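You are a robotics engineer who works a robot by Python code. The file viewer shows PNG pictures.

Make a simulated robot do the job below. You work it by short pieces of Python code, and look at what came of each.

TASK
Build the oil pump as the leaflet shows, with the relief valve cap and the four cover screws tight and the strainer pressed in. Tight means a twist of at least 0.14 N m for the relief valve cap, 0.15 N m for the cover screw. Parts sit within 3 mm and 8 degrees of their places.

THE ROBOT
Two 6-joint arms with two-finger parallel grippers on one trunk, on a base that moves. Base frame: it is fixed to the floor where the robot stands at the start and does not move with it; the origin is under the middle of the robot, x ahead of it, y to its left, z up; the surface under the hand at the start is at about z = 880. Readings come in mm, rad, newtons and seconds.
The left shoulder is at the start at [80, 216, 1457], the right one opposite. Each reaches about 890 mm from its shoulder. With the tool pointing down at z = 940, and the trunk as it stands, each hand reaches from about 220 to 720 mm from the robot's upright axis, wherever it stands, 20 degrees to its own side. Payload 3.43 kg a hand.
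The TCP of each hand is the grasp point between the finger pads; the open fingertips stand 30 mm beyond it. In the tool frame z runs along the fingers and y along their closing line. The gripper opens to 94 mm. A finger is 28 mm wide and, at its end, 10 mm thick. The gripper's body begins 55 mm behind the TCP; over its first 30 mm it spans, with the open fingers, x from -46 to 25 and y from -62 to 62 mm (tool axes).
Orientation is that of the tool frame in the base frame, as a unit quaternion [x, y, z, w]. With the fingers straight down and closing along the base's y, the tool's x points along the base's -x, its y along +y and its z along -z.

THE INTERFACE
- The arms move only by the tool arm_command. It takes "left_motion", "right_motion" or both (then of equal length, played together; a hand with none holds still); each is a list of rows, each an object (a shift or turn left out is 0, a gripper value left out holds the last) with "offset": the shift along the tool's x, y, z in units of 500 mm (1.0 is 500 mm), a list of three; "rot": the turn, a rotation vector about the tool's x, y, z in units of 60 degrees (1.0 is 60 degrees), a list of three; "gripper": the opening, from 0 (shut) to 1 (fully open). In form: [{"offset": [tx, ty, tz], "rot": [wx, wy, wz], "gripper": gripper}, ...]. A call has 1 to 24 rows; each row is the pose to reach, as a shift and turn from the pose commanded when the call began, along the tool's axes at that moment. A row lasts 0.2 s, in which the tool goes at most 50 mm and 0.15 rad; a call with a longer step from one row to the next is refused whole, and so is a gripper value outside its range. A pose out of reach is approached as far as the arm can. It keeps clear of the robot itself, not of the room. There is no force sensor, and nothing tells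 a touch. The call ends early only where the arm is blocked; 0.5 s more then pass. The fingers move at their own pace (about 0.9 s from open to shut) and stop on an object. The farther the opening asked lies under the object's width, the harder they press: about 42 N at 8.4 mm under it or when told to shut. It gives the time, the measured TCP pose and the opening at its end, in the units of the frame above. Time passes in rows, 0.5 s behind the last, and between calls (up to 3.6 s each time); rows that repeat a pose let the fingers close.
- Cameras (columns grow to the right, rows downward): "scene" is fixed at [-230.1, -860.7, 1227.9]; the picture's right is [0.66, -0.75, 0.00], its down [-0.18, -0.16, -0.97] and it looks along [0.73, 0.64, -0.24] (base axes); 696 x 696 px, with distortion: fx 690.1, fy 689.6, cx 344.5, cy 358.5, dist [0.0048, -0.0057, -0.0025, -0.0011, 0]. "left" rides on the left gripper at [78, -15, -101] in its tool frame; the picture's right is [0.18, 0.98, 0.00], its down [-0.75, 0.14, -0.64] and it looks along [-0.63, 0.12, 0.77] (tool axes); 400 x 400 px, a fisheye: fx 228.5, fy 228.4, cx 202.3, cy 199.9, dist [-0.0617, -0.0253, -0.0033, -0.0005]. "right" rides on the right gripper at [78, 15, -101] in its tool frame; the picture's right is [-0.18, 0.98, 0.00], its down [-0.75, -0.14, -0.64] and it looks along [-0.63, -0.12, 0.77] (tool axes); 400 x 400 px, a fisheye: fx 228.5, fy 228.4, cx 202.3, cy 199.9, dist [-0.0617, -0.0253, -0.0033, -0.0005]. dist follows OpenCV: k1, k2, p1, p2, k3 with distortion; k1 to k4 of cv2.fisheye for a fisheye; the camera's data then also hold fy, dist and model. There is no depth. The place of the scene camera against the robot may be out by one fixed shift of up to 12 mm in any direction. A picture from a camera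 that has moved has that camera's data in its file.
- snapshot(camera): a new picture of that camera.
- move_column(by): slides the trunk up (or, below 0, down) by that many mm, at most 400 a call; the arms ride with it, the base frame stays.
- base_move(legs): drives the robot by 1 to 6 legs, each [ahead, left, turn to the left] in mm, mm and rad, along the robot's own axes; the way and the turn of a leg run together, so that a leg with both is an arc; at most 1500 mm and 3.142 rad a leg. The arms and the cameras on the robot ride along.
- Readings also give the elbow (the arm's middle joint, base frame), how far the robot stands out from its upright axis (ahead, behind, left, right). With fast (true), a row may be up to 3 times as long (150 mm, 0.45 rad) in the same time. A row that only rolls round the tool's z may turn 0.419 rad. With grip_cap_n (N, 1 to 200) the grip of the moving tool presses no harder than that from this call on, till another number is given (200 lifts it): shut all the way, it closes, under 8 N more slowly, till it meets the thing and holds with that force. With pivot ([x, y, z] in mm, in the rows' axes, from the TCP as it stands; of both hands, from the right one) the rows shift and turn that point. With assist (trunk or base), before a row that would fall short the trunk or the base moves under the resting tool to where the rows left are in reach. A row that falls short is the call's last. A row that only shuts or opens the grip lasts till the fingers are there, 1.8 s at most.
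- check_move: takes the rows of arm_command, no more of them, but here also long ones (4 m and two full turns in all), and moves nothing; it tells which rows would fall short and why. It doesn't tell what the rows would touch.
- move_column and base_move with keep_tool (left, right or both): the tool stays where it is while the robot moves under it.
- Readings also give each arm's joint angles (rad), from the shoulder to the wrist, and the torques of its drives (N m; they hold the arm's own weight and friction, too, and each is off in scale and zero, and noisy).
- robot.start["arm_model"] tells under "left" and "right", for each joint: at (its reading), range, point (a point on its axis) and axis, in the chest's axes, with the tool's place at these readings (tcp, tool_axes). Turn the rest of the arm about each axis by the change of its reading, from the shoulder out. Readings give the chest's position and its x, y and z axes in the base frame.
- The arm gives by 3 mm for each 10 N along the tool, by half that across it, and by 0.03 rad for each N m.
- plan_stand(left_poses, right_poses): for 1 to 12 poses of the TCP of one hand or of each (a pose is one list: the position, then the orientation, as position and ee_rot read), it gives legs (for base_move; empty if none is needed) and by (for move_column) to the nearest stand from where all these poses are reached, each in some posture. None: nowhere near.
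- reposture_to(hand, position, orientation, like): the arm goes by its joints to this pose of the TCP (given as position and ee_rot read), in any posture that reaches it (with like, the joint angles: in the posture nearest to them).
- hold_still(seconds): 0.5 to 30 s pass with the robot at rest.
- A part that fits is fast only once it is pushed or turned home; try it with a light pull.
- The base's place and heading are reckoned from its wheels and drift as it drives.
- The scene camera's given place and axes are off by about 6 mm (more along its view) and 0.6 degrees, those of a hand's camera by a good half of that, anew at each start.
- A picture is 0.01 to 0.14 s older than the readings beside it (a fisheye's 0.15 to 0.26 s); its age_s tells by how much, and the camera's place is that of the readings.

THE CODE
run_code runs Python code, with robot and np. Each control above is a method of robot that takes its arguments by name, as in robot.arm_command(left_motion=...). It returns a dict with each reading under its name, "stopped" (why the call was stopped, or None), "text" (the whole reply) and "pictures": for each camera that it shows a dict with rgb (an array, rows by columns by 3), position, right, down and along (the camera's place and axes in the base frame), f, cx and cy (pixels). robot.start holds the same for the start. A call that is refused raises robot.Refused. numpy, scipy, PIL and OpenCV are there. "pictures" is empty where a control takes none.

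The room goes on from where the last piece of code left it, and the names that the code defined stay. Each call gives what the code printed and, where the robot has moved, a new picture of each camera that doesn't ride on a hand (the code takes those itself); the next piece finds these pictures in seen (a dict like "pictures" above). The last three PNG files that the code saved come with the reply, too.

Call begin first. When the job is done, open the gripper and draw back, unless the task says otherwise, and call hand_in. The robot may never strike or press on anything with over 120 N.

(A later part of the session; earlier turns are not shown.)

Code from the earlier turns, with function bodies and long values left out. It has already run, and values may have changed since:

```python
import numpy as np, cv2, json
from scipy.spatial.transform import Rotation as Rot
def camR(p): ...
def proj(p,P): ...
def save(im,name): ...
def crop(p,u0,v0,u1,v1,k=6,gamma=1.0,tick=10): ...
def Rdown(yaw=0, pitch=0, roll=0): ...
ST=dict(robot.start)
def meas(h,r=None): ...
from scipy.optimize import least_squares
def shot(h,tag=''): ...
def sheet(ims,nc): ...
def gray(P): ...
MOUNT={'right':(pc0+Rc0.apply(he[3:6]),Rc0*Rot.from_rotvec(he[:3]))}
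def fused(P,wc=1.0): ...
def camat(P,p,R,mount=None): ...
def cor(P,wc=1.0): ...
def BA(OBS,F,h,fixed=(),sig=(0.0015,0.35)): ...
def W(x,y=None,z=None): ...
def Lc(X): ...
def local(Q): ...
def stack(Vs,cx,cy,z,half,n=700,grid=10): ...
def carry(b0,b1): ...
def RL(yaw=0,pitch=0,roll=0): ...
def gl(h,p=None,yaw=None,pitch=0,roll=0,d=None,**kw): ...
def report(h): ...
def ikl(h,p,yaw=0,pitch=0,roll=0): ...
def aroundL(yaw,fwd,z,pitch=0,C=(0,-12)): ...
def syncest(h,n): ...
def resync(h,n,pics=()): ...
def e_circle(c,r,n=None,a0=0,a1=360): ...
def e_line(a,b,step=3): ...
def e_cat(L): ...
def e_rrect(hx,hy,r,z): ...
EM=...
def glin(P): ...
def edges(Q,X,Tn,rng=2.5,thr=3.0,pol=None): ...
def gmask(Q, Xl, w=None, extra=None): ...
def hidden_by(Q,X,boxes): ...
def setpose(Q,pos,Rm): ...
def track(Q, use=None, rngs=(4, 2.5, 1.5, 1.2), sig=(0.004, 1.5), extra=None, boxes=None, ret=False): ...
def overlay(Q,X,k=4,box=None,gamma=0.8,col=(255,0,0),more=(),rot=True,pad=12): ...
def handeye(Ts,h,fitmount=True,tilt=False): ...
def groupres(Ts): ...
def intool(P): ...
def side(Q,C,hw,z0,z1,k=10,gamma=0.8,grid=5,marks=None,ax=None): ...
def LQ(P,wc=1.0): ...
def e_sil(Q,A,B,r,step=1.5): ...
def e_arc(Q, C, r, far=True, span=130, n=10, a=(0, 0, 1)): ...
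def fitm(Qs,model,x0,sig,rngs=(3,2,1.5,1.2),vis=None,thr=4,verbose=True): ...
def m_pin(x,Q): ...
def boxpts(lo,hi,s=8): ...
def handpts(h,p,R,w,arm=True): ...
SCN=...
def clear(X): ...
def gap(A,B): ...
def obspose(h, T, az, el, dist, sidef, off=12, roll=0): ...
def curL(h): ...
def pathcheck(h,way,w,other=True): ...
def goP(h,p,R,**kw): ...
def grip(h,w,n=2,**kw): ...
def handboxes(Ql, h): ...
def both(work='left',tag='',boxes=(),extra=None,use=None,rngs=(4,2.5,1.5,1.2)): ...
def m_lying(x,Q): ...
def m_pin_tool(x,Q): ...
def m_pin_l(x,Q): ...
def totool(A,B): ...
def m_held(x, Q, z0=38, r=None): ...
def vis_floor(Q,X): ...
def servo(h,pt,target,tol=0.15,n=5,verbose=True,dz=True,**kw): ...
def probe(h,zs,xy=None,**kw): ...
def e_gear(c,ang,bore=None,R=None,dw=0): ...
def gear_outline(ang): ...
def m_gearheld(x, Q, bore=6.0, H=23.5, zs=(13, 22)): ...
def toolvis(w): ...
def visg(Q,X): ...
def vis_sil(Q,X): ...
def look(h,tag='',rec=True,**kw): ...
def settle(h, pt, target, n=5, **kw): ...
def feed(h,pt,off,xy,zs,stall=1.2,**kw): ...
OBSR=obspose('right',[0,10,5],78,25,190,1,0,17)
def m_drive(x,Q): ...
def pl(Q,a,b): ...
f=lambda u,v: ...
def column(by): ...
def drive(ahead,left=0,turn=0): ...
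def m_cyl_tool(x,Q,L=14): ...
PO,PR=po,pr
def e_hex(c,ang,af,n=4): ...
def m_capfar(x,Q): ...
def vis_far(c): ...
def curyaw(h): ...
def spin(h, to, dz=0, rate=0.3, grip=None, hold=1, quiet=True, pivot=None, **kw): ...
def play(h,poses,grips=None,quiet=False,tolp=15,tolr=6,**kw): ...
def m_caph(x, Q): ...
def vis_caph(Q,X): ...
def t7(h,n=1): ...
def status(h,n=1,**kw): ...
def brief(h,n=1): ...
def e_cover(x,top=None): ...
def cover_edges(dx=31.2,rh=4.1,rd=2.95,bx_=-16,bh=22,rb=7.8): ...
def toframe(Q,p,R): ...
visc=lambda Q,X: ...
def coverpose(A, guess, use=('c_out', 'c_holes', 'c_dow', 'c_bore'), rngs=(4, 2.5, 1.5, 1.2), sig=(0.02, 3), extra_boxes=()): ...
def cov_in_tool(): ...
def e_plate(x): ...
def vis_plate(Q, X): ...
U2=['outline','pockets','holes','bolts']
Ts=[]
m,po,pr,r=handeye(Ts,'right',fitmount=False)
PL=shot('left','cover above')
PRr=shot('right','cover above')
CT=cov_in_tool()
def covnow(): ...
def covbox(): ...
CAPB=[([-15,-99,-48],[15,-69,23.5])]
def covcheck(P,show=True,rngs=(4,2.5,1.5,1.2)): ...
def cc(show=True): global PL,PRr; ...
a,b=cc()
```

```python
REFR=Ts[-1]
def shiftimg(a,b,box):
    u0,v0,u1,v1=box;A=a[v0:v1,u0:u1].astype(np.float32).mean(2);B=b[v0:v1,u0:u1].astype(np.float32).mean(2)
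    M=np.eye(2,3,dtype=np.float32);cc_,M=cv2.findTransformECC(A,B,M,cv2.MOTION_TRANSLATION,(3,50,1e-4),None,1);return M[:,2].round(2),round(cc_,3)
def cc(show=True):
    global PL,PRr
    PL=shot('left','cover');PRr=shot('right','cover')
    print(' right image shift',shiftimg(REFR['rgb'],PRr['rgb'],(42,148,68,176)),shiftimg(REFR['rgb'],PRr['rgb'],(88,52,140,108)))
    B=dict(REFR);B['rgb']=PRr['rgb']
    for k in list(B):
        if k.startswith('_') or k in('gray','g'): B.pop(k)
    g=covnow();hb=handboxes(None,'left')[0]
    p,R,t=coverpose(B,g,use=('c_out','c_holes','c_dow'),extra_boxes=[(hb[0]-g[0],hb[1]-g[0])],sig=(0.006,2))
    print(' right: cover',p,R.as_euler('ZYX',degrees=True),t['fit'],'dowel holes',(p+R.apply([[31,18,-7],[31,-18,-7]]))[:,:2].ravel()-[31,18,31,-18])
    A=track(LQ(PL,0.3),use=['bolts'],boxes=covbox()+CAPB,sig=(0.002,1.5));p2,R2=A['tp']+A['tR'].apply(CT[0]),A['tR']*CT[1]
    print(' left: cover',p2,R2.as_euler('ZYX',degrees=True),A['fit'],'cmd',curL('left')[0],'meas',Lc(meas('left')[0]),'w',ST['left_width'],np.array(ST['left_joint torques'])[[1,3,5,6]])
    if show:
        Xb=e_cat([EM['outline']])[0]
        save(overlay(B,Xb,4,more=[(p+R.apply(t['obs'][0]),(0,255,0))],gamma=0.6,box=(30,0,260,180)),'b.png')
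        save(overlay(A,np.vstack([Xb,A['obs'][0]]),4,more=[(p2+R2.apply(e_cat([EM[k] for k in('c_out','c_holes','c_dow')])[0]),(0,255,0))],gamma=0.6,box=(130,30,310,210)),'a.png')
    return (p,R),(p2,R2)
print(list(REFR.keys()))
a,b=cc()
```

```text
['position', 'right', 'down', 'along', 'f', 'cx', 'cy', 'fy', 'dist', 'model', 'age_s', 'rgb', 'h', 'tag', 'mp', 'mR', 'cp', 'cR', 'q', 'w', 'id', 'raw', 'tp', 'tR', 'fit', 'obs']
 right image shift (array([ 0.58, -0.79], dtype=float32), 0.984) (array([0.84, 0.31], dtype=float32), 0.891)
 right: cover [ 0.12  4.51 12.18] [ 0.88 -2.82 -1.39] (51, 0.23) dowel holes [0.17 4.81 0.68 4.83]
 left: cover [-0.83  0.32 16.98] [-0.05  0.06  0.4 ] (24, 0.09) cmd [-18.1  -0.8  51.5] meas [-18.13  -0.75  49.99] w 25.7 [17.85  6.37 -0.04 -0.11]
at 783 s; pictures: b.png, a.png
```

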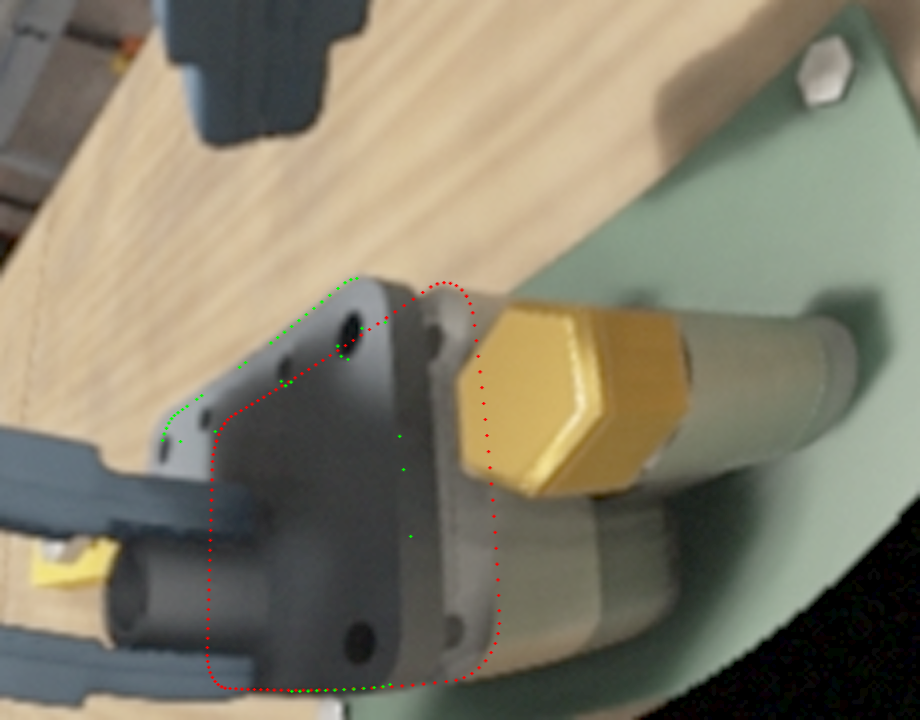

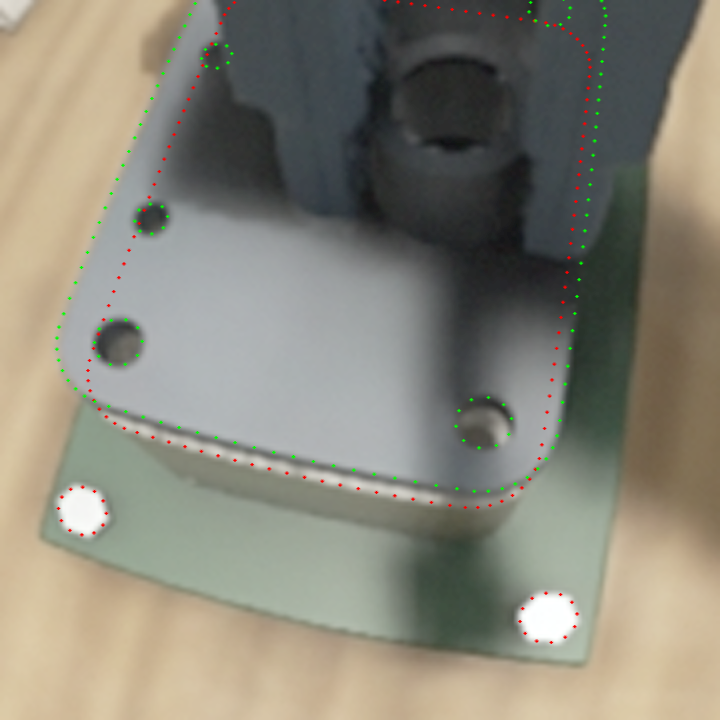

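```python
def cc(show=False):
    global PL,PRr
    PL=shot('left','cover');PRr=shot('right','cover');g=covnow();hb=handboxes(None,'left')[0]
    B=track(LQ(PRr,0.3),use=U2,boxes=covbox()+CAPB+[hb],rngs=(3,2,1.5,1.2),sig=(0.003,1.5))
    p,R,t=coverpose(B,g,use=('c_out','c_holes','c_dow'),extra_boxes=[(hb[0]-g[0],hb[1]-g[0])],sig=(0.006,2),rngs=(3,2,1.5,1.2))
    A=track(LQ(PL,0.3),use=['bolts'],boxes=covbox()+CAPB,sig=(0.002,1.5));p2,R2=A['tp']+A['tR'].apply(CT[0]),A['tR']*CT[1]
    print('cmd',curL('left')[0],'R:',p,R.as_euler('ZYX',degrees=True),B['fit'],t['fit'],'L:',p2,R2.as_euler('ZYX',degrees=True),'w',ST['left_width'],np.array(ST['left_joint torques'])[[1,3,5,6]])
    if show:
        Xb=e_cat([EM['outline']])[0]
        save(overlay(B,B['obs'][0],4,more=[(p+R.apply(t['obs'][0]),(0,255,0))],gamma=0.6,box=(30,0,260,180)),'b.png')
        save(overlay(A,A['obs'][0],4,more=[(p2+R2.apply(e_cat([EM[k] for k in('c_out','c_holes','c_dow')])[0]),(0,255,0))],gamma=0.6,box=(130,30,310,210)),'a.png')
    return (p,R),(p2,R2)
E=[]
aim=np.array([-17.4,-1.3,50.3])
for i in range(4):
    gl('left',aim+[0,0,0.3*(i%2)],-90,step=3,hold=3,quiet=True);a,b=cc(i==3)
    c=np.mean([k[0]+k[1].apply([31,0,-7]) for k in (a,b)],0)-[31,0,0];E.append(c-curL('left')[0])
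    aim[:2]=-np.mean(E,0)[:2]
print(np.array(E),aim)
```

```text
cmd [-17.4  -1.3  50.3] R: [ 0.67  0.23 15.66] [0.32 0.31 0.07] (25, 0.26) (111, 0.12) L: [ 0.62 -0.18 16.  ] [-0.05  0.05  0.4 ] w 25.7 [17.56  6.12  0.01 -0.01]
cmd [-18.02  -1.42  50.6 ] R: [ 0.92  0.39 15.25] [ 0.25  0.34 -0.  ] (25, 0.13) (111, 0.12) L: [ 0.43 -0.1  15.77] [-0.05  0.07  0.41] w 25.7 [17.77  6.18 -0.08 -0.03]
cmd [-18.34  -1.54  50.3 ] R: [-0.38  0.09 15.36] [0.3  0.22 0.1 ] (24, 0.21) (113, 0.12) L: [-0.62 -0.65 15.94] [-0.06  0.04  0.42] w 25.7 [17.65  6.12 -0.09 -0.11]
cmd [-18.17  -1.48  50.6 ] R: [ 0.18  0.14 15.18] [0.27 0.25 0.06] (24, 0.17) (113, 0.12) L: [-0.25 -0.65 15.63] [-0.07  0.01  0.42] w 25.7 [17.48  5.85  0.   -0.09]
[[ 18.02   1.42 -41.57]
 [ 18.67   1.65 -42.2 ]
 [ 17.83   1.36 -41.72]
 [ 18.12   1.31 -42.27]] [-18.16  -1.43  50.3 ]
at 787 s; pictures: scene, b.png, a.png
```

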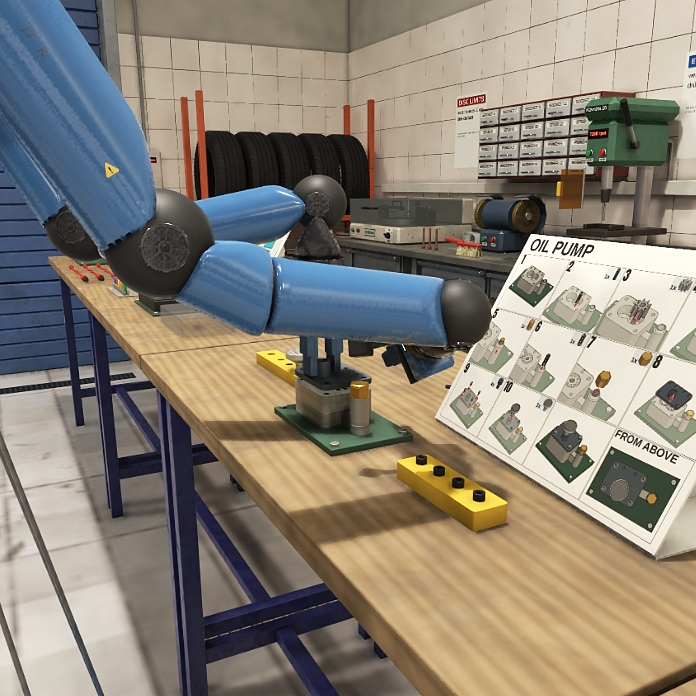

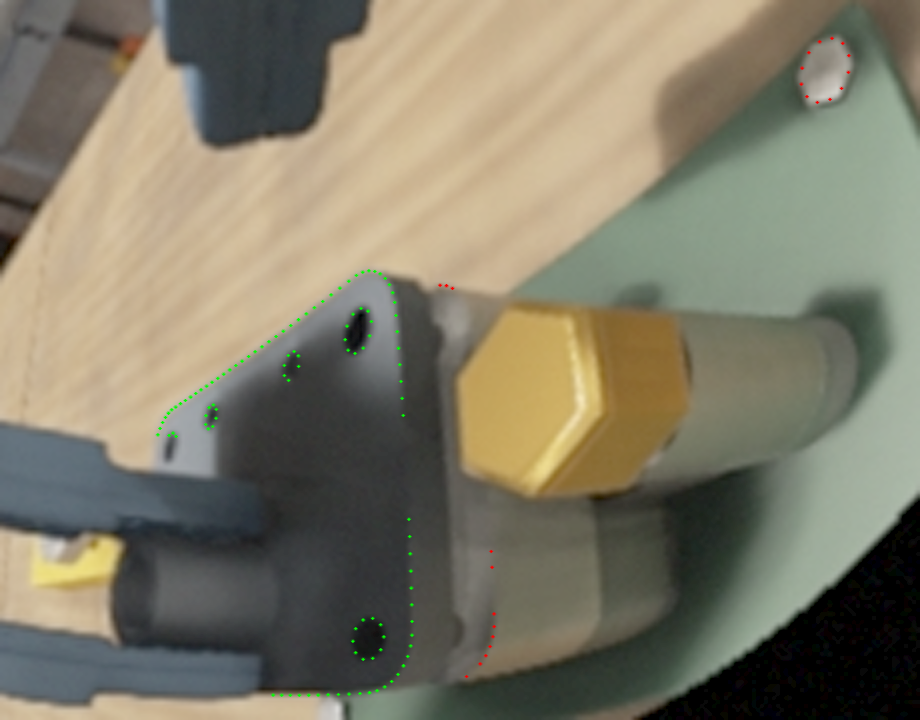

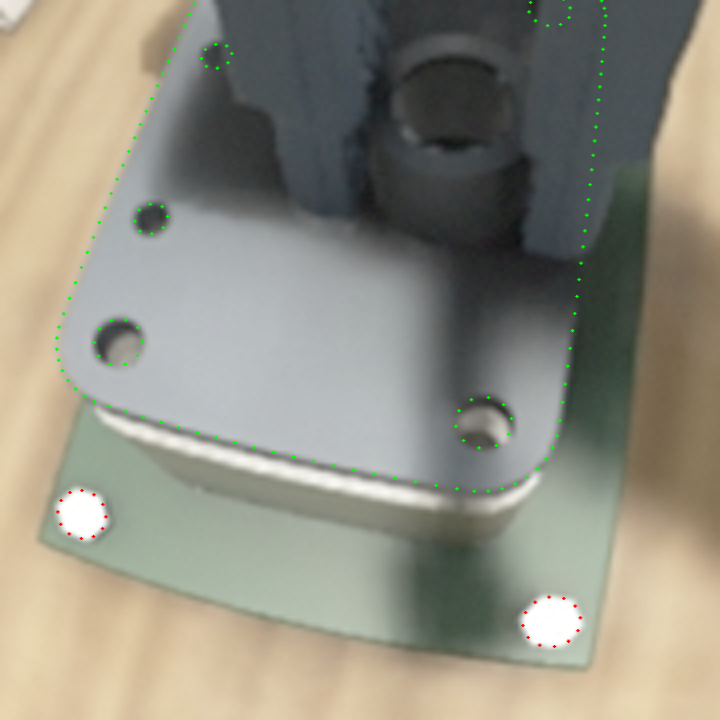

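```python
for z in (48.5,47,45.5,44,42.8):
    gl('left',[aim[0],aim[1],z],-90,step=2,hold=3,quiet=True);a,b=cc(True)
    lag=np.mean([a[0][2],b[0][2]])-(z-34.9)
    tilt=np.abs(a[1].as_euler('ZYX',degrees=True)[1:]).max()
    print('  lag %.2f'%lag)
    if lag>1.2 or tilt>1.5: break
```

```text
cmd [-18.16  -1.43  48.5 ] R: [ 0.28  0.16 13.52] [0.28 0.16 0.11] (23, 0.24) (111, 0.18) L: [ 0.17 -0.61 13.92] [-0.05  0.06  0.4 ] w 25.7 [17.16  5.36  0.   -0.06]
  lag 0.12
cmd [-18.16  -1.43  47.  ] R: [-0.39  0.41 12.62] [0.25 0.25 0.07] (22, 0.18) (114, 0.11) L: [-0.49 -0.23 12.92] [-0.07  0.06  0.43] w 25.7 [18.07  5.81  0.   -0.12]
  lag 0.67
cmd [-18.16  -1.43  45.5 ] R: [ 1.12  0.73 10.01] [0.17 0.42 0.14] (17, 0.15) (111, 0.13) L: [ 0.07 -0.27 11.05] [-0.04  0.08  0.46] w 25.7 [17.53  5.77 -0.04 -0.08]
  lag -0.07
cmd [-18.16  -1.43  44.  ] R: [1.41 0.97 8.62] [0.15 0.46 0.18] (12, 0.2) (113, 0.12) L: [ 0.09 -0.18  9.95] [-0.03  0.06  0.43] w 25.7 [18.31  6.13  0.13 -0.1 ]
  lag 0.19
cmd [-18.16  -1.43  42.8 ] R: [1.41 0.93 8.04] [0.16 0.47 0.13] (12, 0.15) (112, 0.12) L: [ 0.12 -0.08  9.23] [-0.04  0.08  0.44] w 25.7 [17.81  5.83  0.26 -0.04]
  lag 0.73
at 792 s; pictures: scene, b.png, a.png
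```

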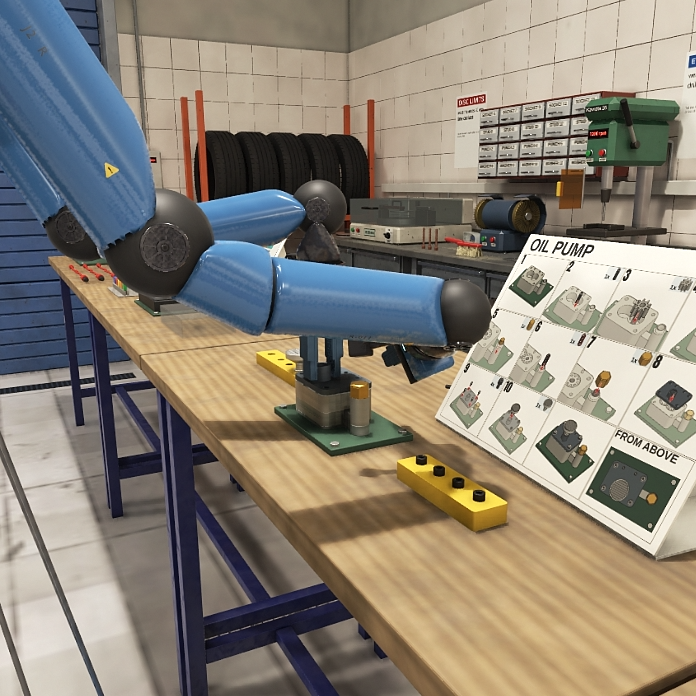

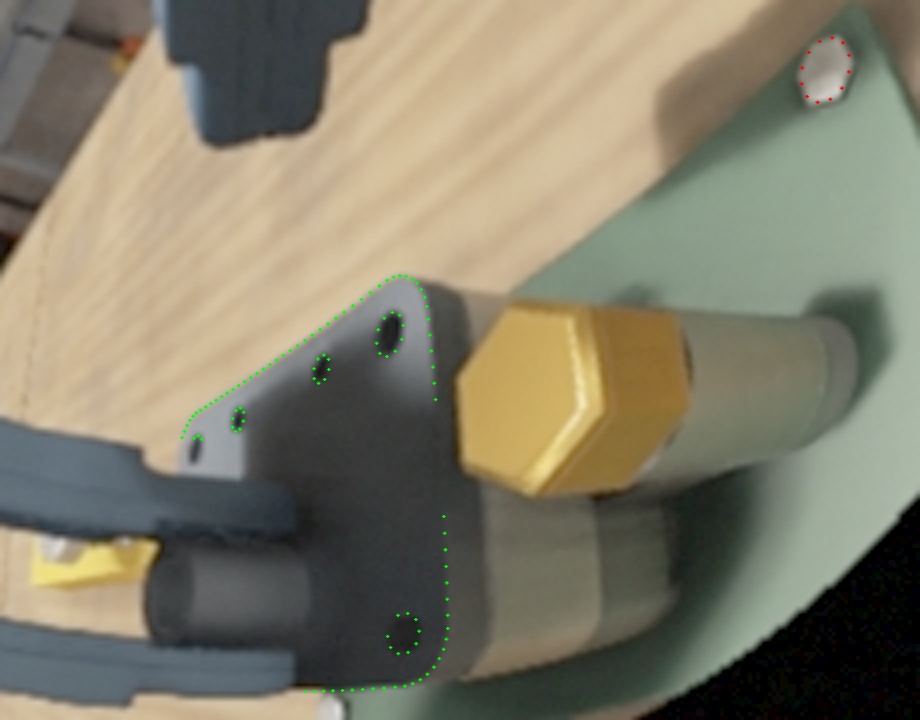

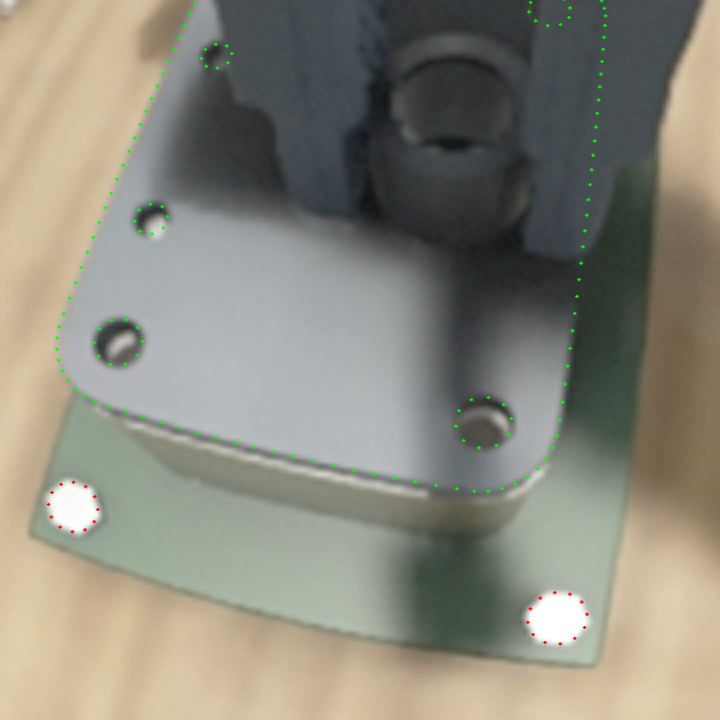

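```python
for z in (41.6,40.5,39.4,38.3):
    gl('left',[aim[0],aim[1],z],-90,step=2,hold=3,quiet=True);a,b=cc(True)
CT2=cov_in_tool()
```

```text
cmd [-18.16  -1.43  41.6 ] R: [0.83 1.03 6.72] [0.15 0.43 0.23] (12, 0.19) (110, 0.21) L: [-0.46 -0.05  8.2 ] [-0.09  0.07  0.42] w 25.7 [17.3   5.12 -0.13 -0.01]
cmd [-18.16  -1.43  40.5 ] R: [1.25 1.24 5.97] [0.16 0.48 0.25] (12, 0.18) (109, 0.13) L: [-0.38 -0.02  8.09] [-0.09  0.17  0.41] w 25.7 [15.43  4.68  0.32  0.  ]
cmd [-18.16  -1.43  39.4 ] R: [ 0.67 -0.23  3.39] [ 0.42 -4.66  0.6 ] (12, 0.1) (87, 0.25) L: [-0.42 -0.05  8.05] [-0.08  0.1   0.42] w 25.7 [14.83  4.81  0.48 -0.14]
cmd [-18.16  -1.43  38.3 ] R: [ 0.48  5.68 -1.63] [ 0.7  -2.12  2.43] (12, 0.28) (71, 0.34) L: [-0.41 -0.02  8.07] [-0.08  0.08  0.42] w 25.7 [14.41  4.01  0.41 -0.02]
boss in tool [ 0.15 -0.49 34.52] rot [-0.01  0.31  0.05] (116, 0.2)
at 795 s; pictures: scene, b.png, a.png
```

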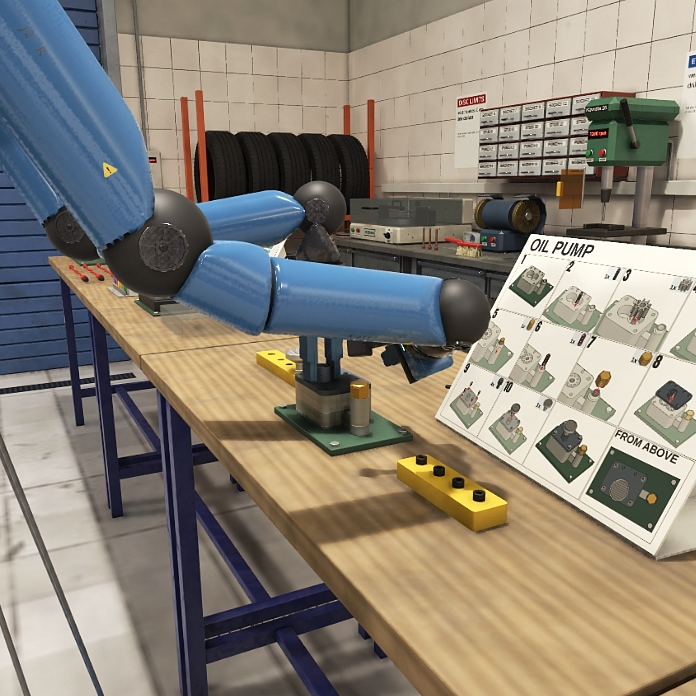

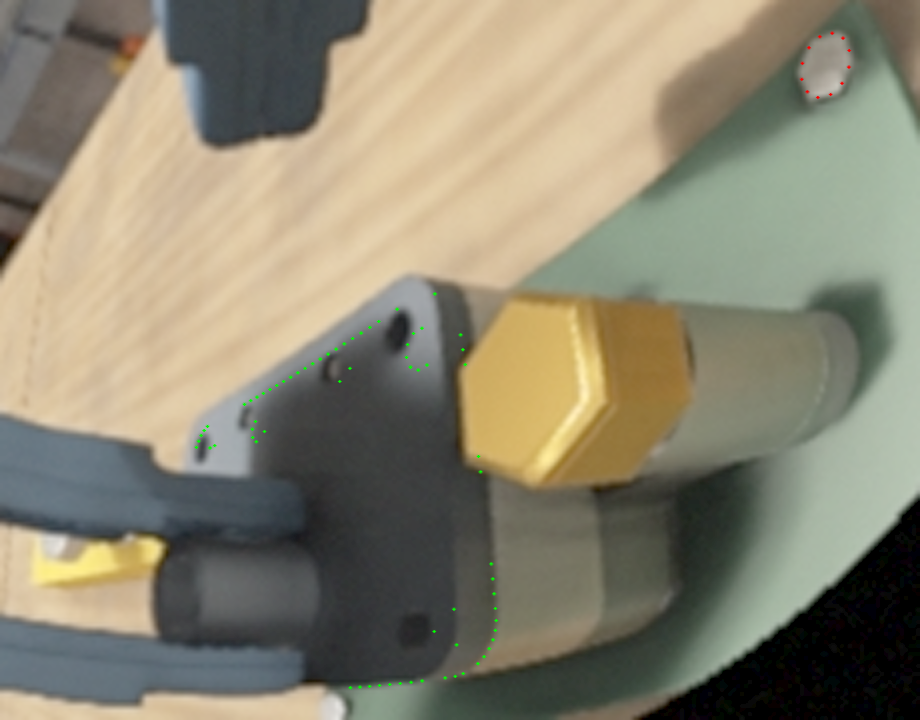

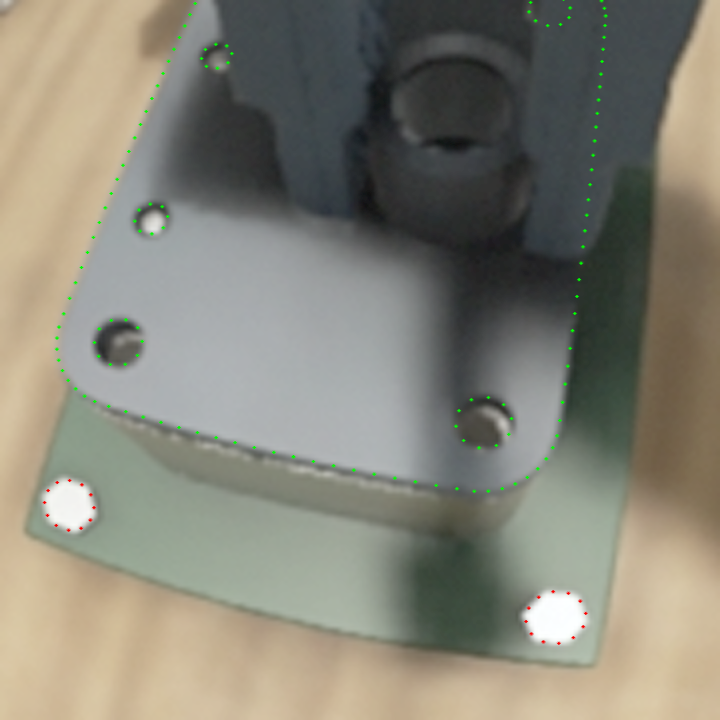

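```python
gl('left',[aim[0],aim[1],35.5],-90,step=2,hold=4,quiet=True);a,b=cc(False)
gl('left',[aim[0],aim[1],41],-90,step=3,hold=2,quiet=True)
grip('left',40,4,quiet=True)
gl('left',[aim[0],aim[1],90],-90,step=15,hold=2)
PL=shot('left','cover on');PRr=shot('right','cover on')
save(np.hstack([crop(PL,100,0,330,230,3,0.7,0)[::-1,::-1],crop(PRr,30,0,260,230,3,0.7,0)[::-1,::-1]]),'a.png')
```

```text
cmd [-18.16  -1.43  35.5 ] R: [ 0.89  0.54 -0.56] [-0.    0.24  0.31] (12, 0.19) (67, 0.21) L: [-0.35  0.03  8.11] [-0.09 -0.03  0.39] w 25.7 [11.65  2.58  0.77 -0.02]
left t=800.0 cmdL=[-18.16  -1.43  90.  ] ypr=[-90.  -0.   0.] err=[ 1.17  0.3  -0.61] rerr=[ 0.03 -0.16 -0.06] w=40.5 q=[-0.48  0.41  1.47 -0.   -1.88 -1.09]
at 800 s; pictures: scene, a.png
```

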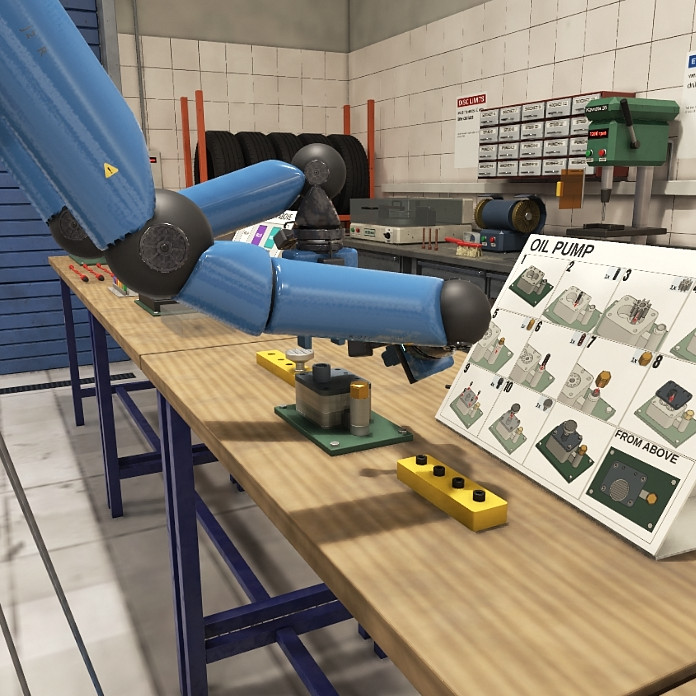

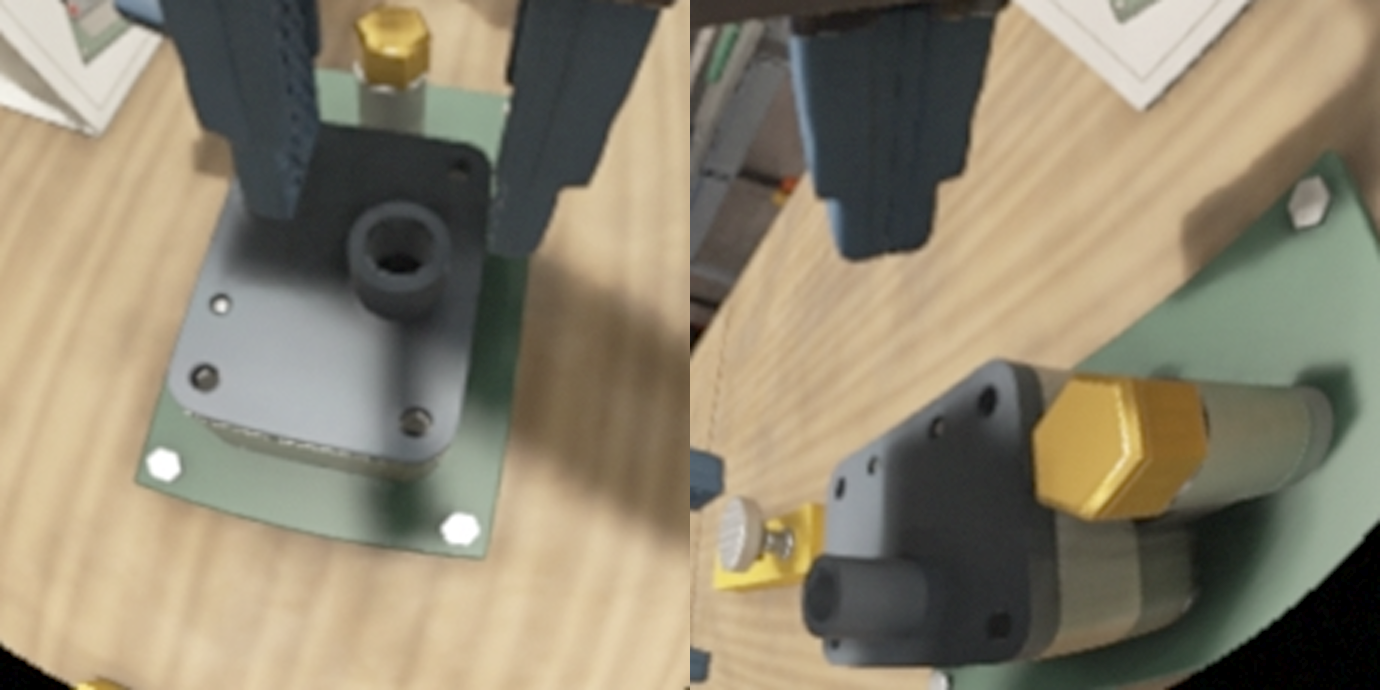

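```python
p,R=OBSR
goP('right',p+[0,-25,80],R,quiet=True,step=30)
gl('right',[-40,-300,130],0,25,quiet=True,step=35,grip=60)
grip('left',90,3,quiet=True)
KV=[]
for yaw,p,pitch in [(-90,[0,-10,85],0),(-135,[0,0,85],0),(-180,[-10,0,85],0),(-135,[10,10,110],0),(-90,[0,20,115],0),(-45,[0,0,85],0),(0,[10,0,85],0),(0,[-10,0,115],0),(40,[10,0,90],0)]:
    gl('left',p,curyaw('left'),quiet=True,hold=0);spin('left',yaw,hold=2);KV.append(shot('left','closed'))
save(sheet([crop(P,70,0,370,260,1,0.7,0) for P in KV],5),'a.png')
```

```text
at 821 s; pictures: scene, a.png
```

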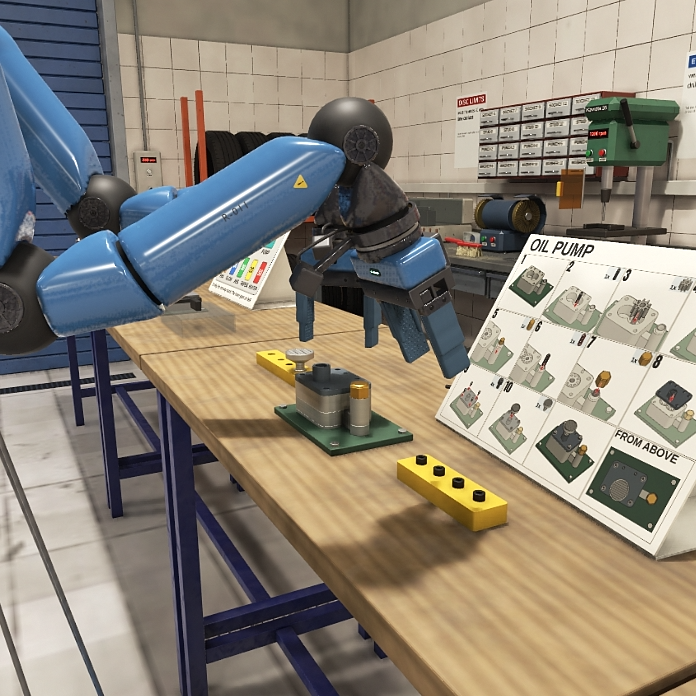

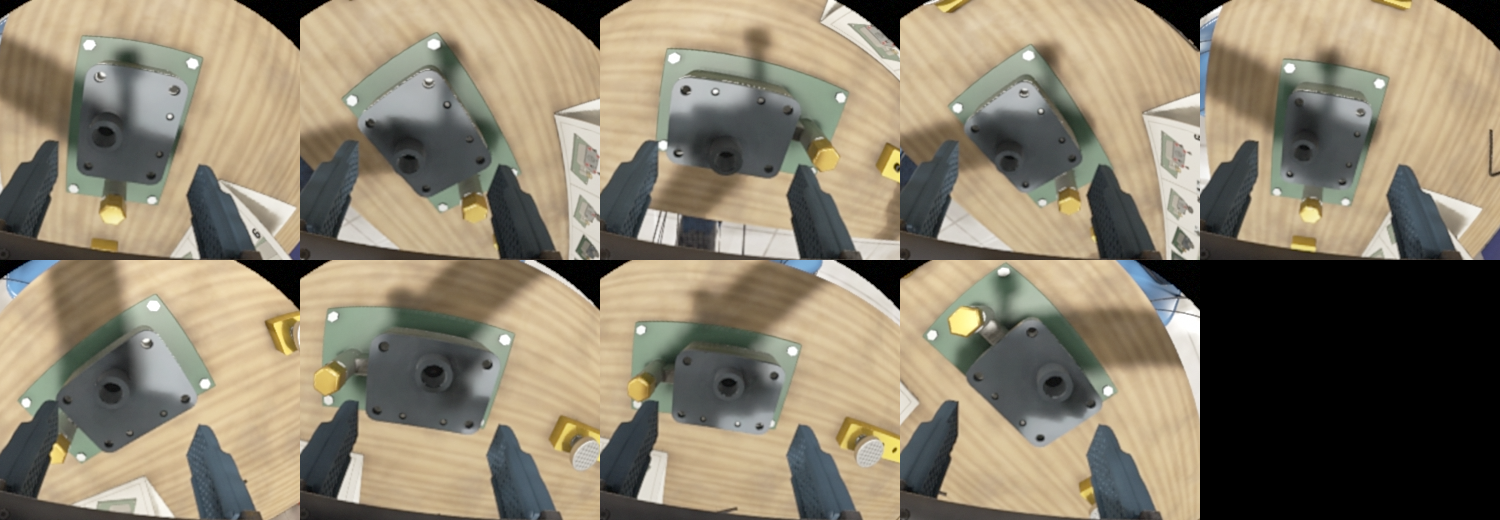

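```python
Xo,To=EM['c_out'];No=np.stack([To[:,1],-To[:,0],0*To[:,0]],1);No*=np.sign((No*Xo).sum(1))[:,None]
HOLES=np.array([[29,41],[29,-41],[-29,41],[-29,-41.]])
def kmodel(g,Q):
    # g: cover x,y,z,yaw(deg), hole r, dowel hole r, boss x,y,top,r_out,r_bore, outline grow, cap x,y,z,ang,af
    Rz=Rot.from_euler('z',g[3],degrees=True);c=np.array(g[:3])
    far=((Xo+[0,0,8]-Q['position'])*No).sum(1)>3
    L=[(Xo+g[11]*No,To)]+[e_circle([*h,0],g[4],12) for h in HOLES]+[e_circle([31,s*18,0],g[5],8) for s in(1,-1)]
    X,T=e_cat(L);X=c+Rz.apply(X);T=Rz.apply(T)
    parts=[(X,T),e_circle([g[6],g[7],g[8]],g[10],20),e_circle([g[6],g[7],g[8]],g[9],28),EM['bolts']]
    X,T=e_cat(parts);tag=np.r_[np.zeros(len(Xo)),np.ones(48),2*np.ones(16),3*np.ones(20),4*np.ones(28),5*np.ones(len(EM['bolts'][0]))]
    keep=np.ones(len(X),bool);keep[:len(Xo)]=far
    return X,T,tag,keep
KB=[([-41,-53,-48],[41,53,6.5]),([-14,-98,-48],[14,-70,22])]
def hid_cyl(Q,X,c,r,z0,z1):
    C=Q['position'];t=np.linspace(0.002,0.6,150);P=X[:,None,:]+t[None,:,None]*(C-X)[:,None,:]
    return ((np.hypot(P[...,0]-c[0],P[...,1]-c[1])<r)&(P[...,2]>z0)&(P[...,2]<z1)).any(1)
def kvis(Q,X,tag,boxes=(),extra=None):
    v=gmask(Q,X,extra=extra)&~hidden_by(Q,X,KB+list(boxes))
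    return v&~(hid_cyl(Q,X,(-17.3,0),14.3,7,31)&(tag!=3)&(tag!=4))
G=np.array([0,0,7.8,0,4.1,3,-17.3,0,29.8,13,8.2,0.])
def kbundle(Qs,G,rngs=(3,2,1.5,1.2,1.2)):
    N=len(Qs);x=np.r_[G,np.zeros(6*N)];R0=[camR(Q).T for Q in Qs]
    mk=lambda i,x:setpose(Qs[i],Qs[i]['position']+x[12+6*i+3:12+6*i+6],Rot.from_rotvec(x[12+6*i:12+6*i+3]).as_matrix()@R0[i])
    for rng in rngs:
        O=[]
        for i in range(N):
            Q=mk(i,x);X,T,tag,keep=kmodel(x[:12],Q);keep&=kvis(Q,X,tag);uv,n,ok,mag=edges(Q,X,T,rng);ok&=keep;O.append((uv[ok],n[ok],ok,np.minimum(mag/15,1)[ok],tag[ok]))
        def f(x):
            out=[]
            for i,o in enumerate(O):
                Q=mk(i,x);out.append(((proj(Q,kmodel(x[:12],Q)[0][o[2]])-o[0])*o[1]).sum(1)*o[3]/0.25)
            e=x[12:].reshape(-1,6);return np.r_[np.concatenate(out),(e[:,:3]/0.003).ravel(),(e[:,3:]/1.5).ravel(),(x[:12]-G)/2]
        s=least_squares(f,x,loss='cauchy' if rng<2 else 'soft_l1',f_scale=1.5,x_scale='jac',max_nfev=12);x=s.x
    sd=np.sqrt(np.diag(np.linalg.inv(s.jac.T@s.jac)));tg=np.concatenate([o[4] for o in O]);r=s.fun[:len(tg)]*.25
    print('G',x[:12],'\nsd',sd[:12]);print({k:(int((tg==k).sum()),round(1.48*np.median(np.abs(r[tg==k])),2)) for k in range(6)})
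    out=[]
    for i in range(N):
        U=mk(i,x);pc,Rc=MOUNT[U['h']];U['tR']=Rot.from_matrix(camR(U).T)*Rc.inv();U['tp']=U['position']-U['tR'].apply(pc);U['ok']=O[i][2];out.append(U)
    return x[:12],out
G1,KT=kbundle([LQ(P,0.3) for P in KV],G)
for U in KT: print(U['tp']-Lc(U['cp']),np.degrees((U['tR']*(PR.inv()*U['cR']).inv()).as_rotvec()))
save(np.hstack([overlay(U,kmodel(G1,U)[0][U['ok']],4,box=(100,20,300,220),gamma=0.6) for U in (KT[0],KT[6])]),'a.png')
```

```text
G [ -0.23  -0.11   7.55   0.14   4.25   1.48 -17.1   -0.41  30.02  13.17   8.5   -0.11] 
sd [0.05 0.06 0.1  0.03 0.02 0.03 0.07 0.09 0.14 0.05 0.03 0.03]
{0: (667, np.float64(0.21)), 1: (406, np.float64(0.25)), 2: (139, np.float64(0.33)), 3: (169, np.float64(0.31)), 4: (179, np.float64(0.22)), 5: (341, np.float64(0.12))}
[ 1.38  1.18 -0.2 ] [ 0.11 -0.16  0.2 ]
[ 1.37  0.9  -0.34] [-0.03 -0.11  0.87]
[ 2.08  0.   -0.07] [ 0.19 -0.08  0.98]
[2.16 0.77 0.31] [-0.04  0.05 -0.76]
[1.84 1.41 0.45] [-0.08 -0.07  0.22]
[1.62 0.98 0.15] [-0.01 -0.02 -0.83]
[ 1.27  0.86 -0.56] [-0.03  0.06  0.14]
[ 0.55  1.09 -0.01] [-0.01  0.07  0.18]
[-0.19  0.8   0.07] [-0.07  0.14 -0.24]
at 821 s; pictures: a.png
```

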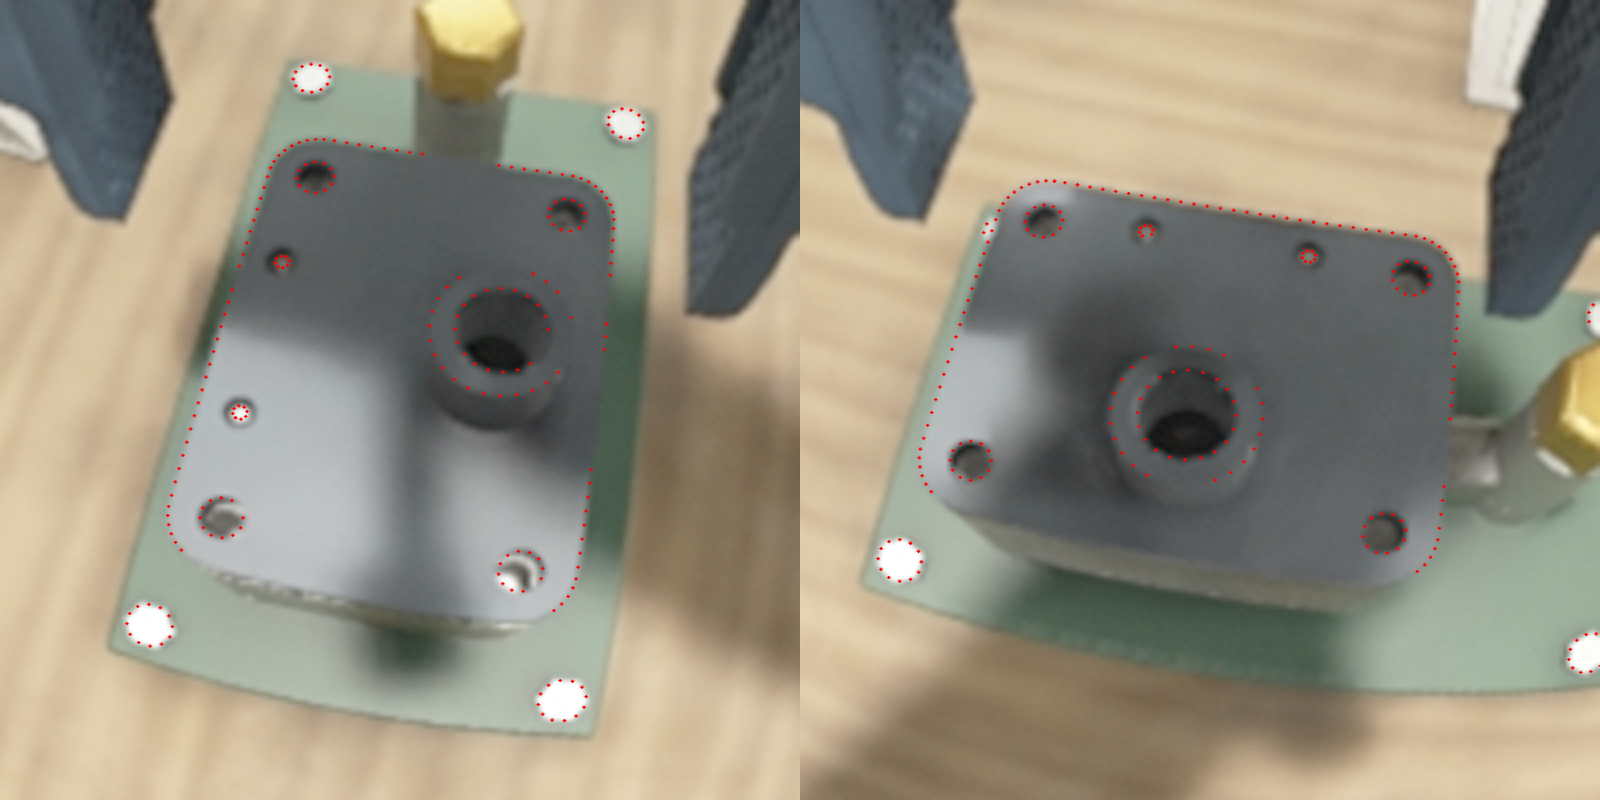

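```python
SCREWED=[]
def ktrack(Q,rngs=(4,2.5,1.5,1.2),sig=(0.004,1.5),extra=None,boxes=(),use=None):
    X,Tn,tag,keep=kmodel(G1,Q);keep&=(tag!=2)
    bx=list(boxes or [])+[([h[0]-7.5,h[1]-7.5,7],[h[0]+7.5,h[1]+7.5,17]) for h in SCREWED]
    v=keep&kvis(Q,X,tag,bx,extra);X=X[v];Tn=Tn[v];R0=camR(Q).T;p0=np.array(Q['position']);x=np.zeros(6)
    mk=lambda x:setpose(Q,p0+x[3:],Rot.from_rotvec(x[:3]).as_matrix()@R0)
    for rng in rngs:
        uv,n,ok,mag=edges(mk(x),X,Tn,rng);wt=np.minimum(mag/15,1)[ok]
        f=lambda x:np.r_[((proj(mk(x),X[ok])-uv[ok])*n[ok]).sum(1)*wt/0.25,x[:3]/sig[0],x[3:]/sig[1]]
        s=least_squares(f,x,loss='cauchy' if rng<2 else 'soft_l1',f_scale=1.5,x_scale=[.002]*3+[.5]*3);x=s.x
    U=mk(x);r=s.fun[:-6]*0.25;U['fit']=(int(ok.sum()),round(float(1.48*np.median(np.abs(r))),2));U['obs']=(X[ok],uv[ok],n[ok],wt)
    pc,Rc=MOUNT[Q['h']];U['tR']=Rot.from_matrix(camR(U).T)*Rc.inv();U['tp']=U['position']-U['tR'].apply(pc)
    return U
track_old=track;track=ktrack
m,po,pr,r=handeye(KT,'left',fitmount=False);print(po-PO,np.degrees((pr*PR.inv()).as_rotvec()))
SCN.pop('cap');SCN.pop('idler');SCN['boss']=([-31,-14,0],[-4,14,30.5])
spin('left',0);gl('left',[-40,200,150],0,20,quiet=True)
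SV=[]
for p,yaw in [([-3,-240,40],-90),([-3,-295,40],-90),([-3,-295,40],-45),([-3,-260,35],0),([-3,-330,35],0),([-3,-295,40],45),([-3,-295,40],90),([-3,-240,40],90)]:
    if not SV: gl('right',[-20,-280,90],0,quiet=True);spin('right',-90)
    print(clear(handpts('right',np.array(p,float),Rdown(yaw),60)))
    gl('right',p,curyaw('right'),quiet=True,hold=0);spin('right',yaw,hold=2);SV.append(shot('right','screws'))
save(sheet([crop(P,0,0,400,300,1,0.8,0) for P in SV],4),'a.png')
```

```text
left mount [ 78.28 -11.45 -96.65] [ 0.03  0.21 -0.02] sd [0. 0. 0.] pump [ 485.89 -222.08  937.55] [-23.03   0.     0.  ] res sd [0.6  0.32 0.43] [0.06 0.03 0.63]
[-1.31 -0.4  -0.25] [ 0.    0.   -0.09]
{'rackS': 34}
{'rackS': 34}
{'rackS': 34}
{'rackS': 29}
{'rackS': 29}
{'rackS': 34}
{'rackS': 34}
{'rackS': 34}
at 842 s; pictures: scene, a.png
```

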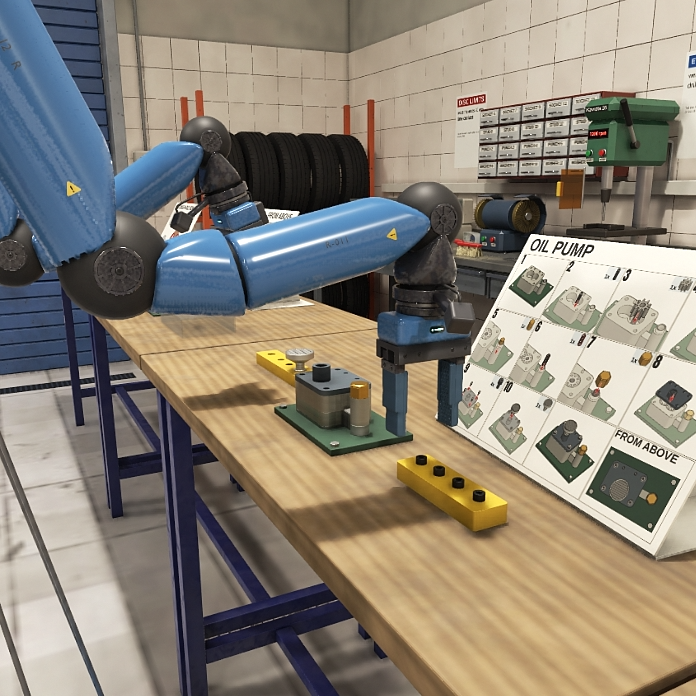

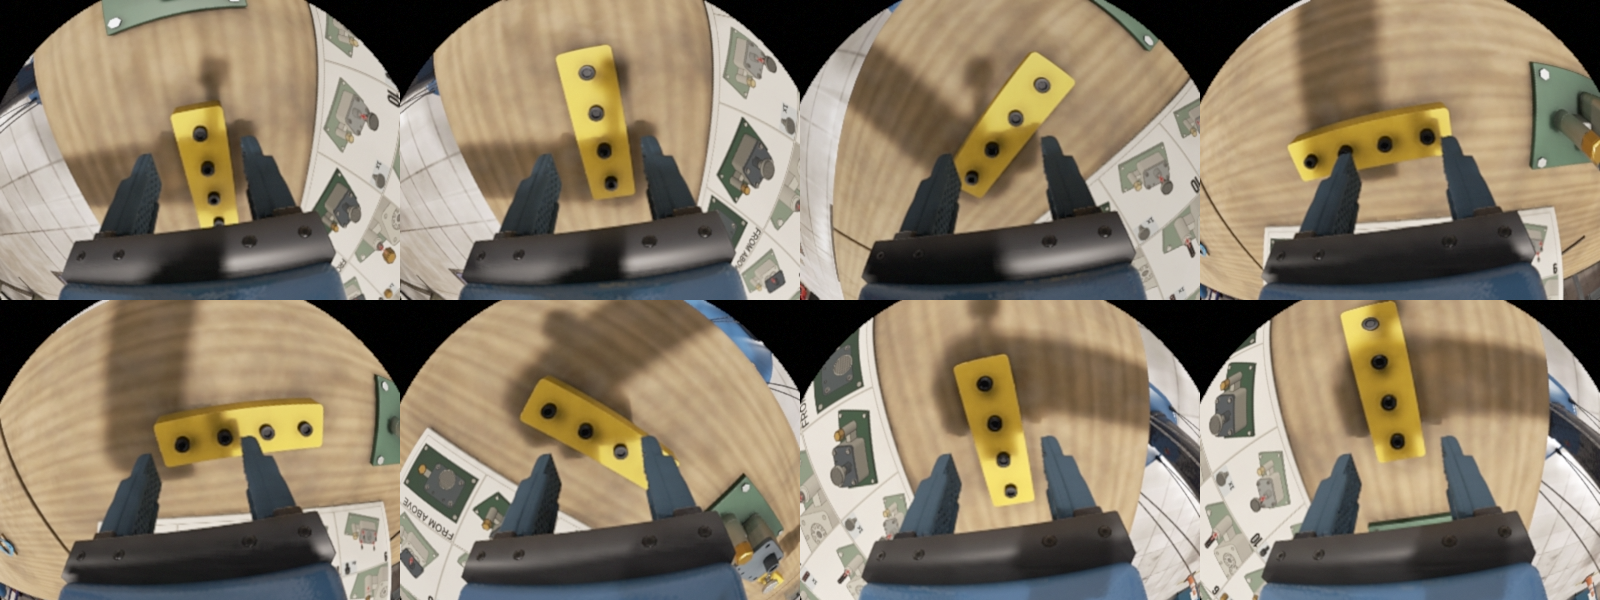

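```python
SQ=[LQ(P,0.5) for P in SV]
save(np.hstack([stack(SQ,0,-295,z,85,520,10) for z in (-36,-31,-27)]),'a.png')
la=np.array([140,-45,-56.]);le=np.array([-0.095,-0.995,0]);ln=np.array([-0.862,0.082,0.5]);lu=np.cross(ln,le);lu*=np.sign(lu[2])
gl('right',[-3,-240,110],90,quiet=True,hold=0);spin('right',0)
T=la+le*110+lu*50
R=Rdown(0,85);pc,Rc=MOUNT['right']
for pitch in (70,):
    R=Rdown(0,pitch);p=T+ln*190-R.apply(pc)+[0,0,0]
    print(p,clear(handpts('right',p,R,60)));pathcheck('right',[(p,R)],60)
```

```text
[ 116.99 -158.85  119.  ] {'tower': 30}
path right joint margin 0.16 gap to other 233.9 {'tower': 30} q end [-0.11  0.07  0.    1.61 -0.23 -0.48  0.25]
at 844 s; pictures: scene, a.png
```

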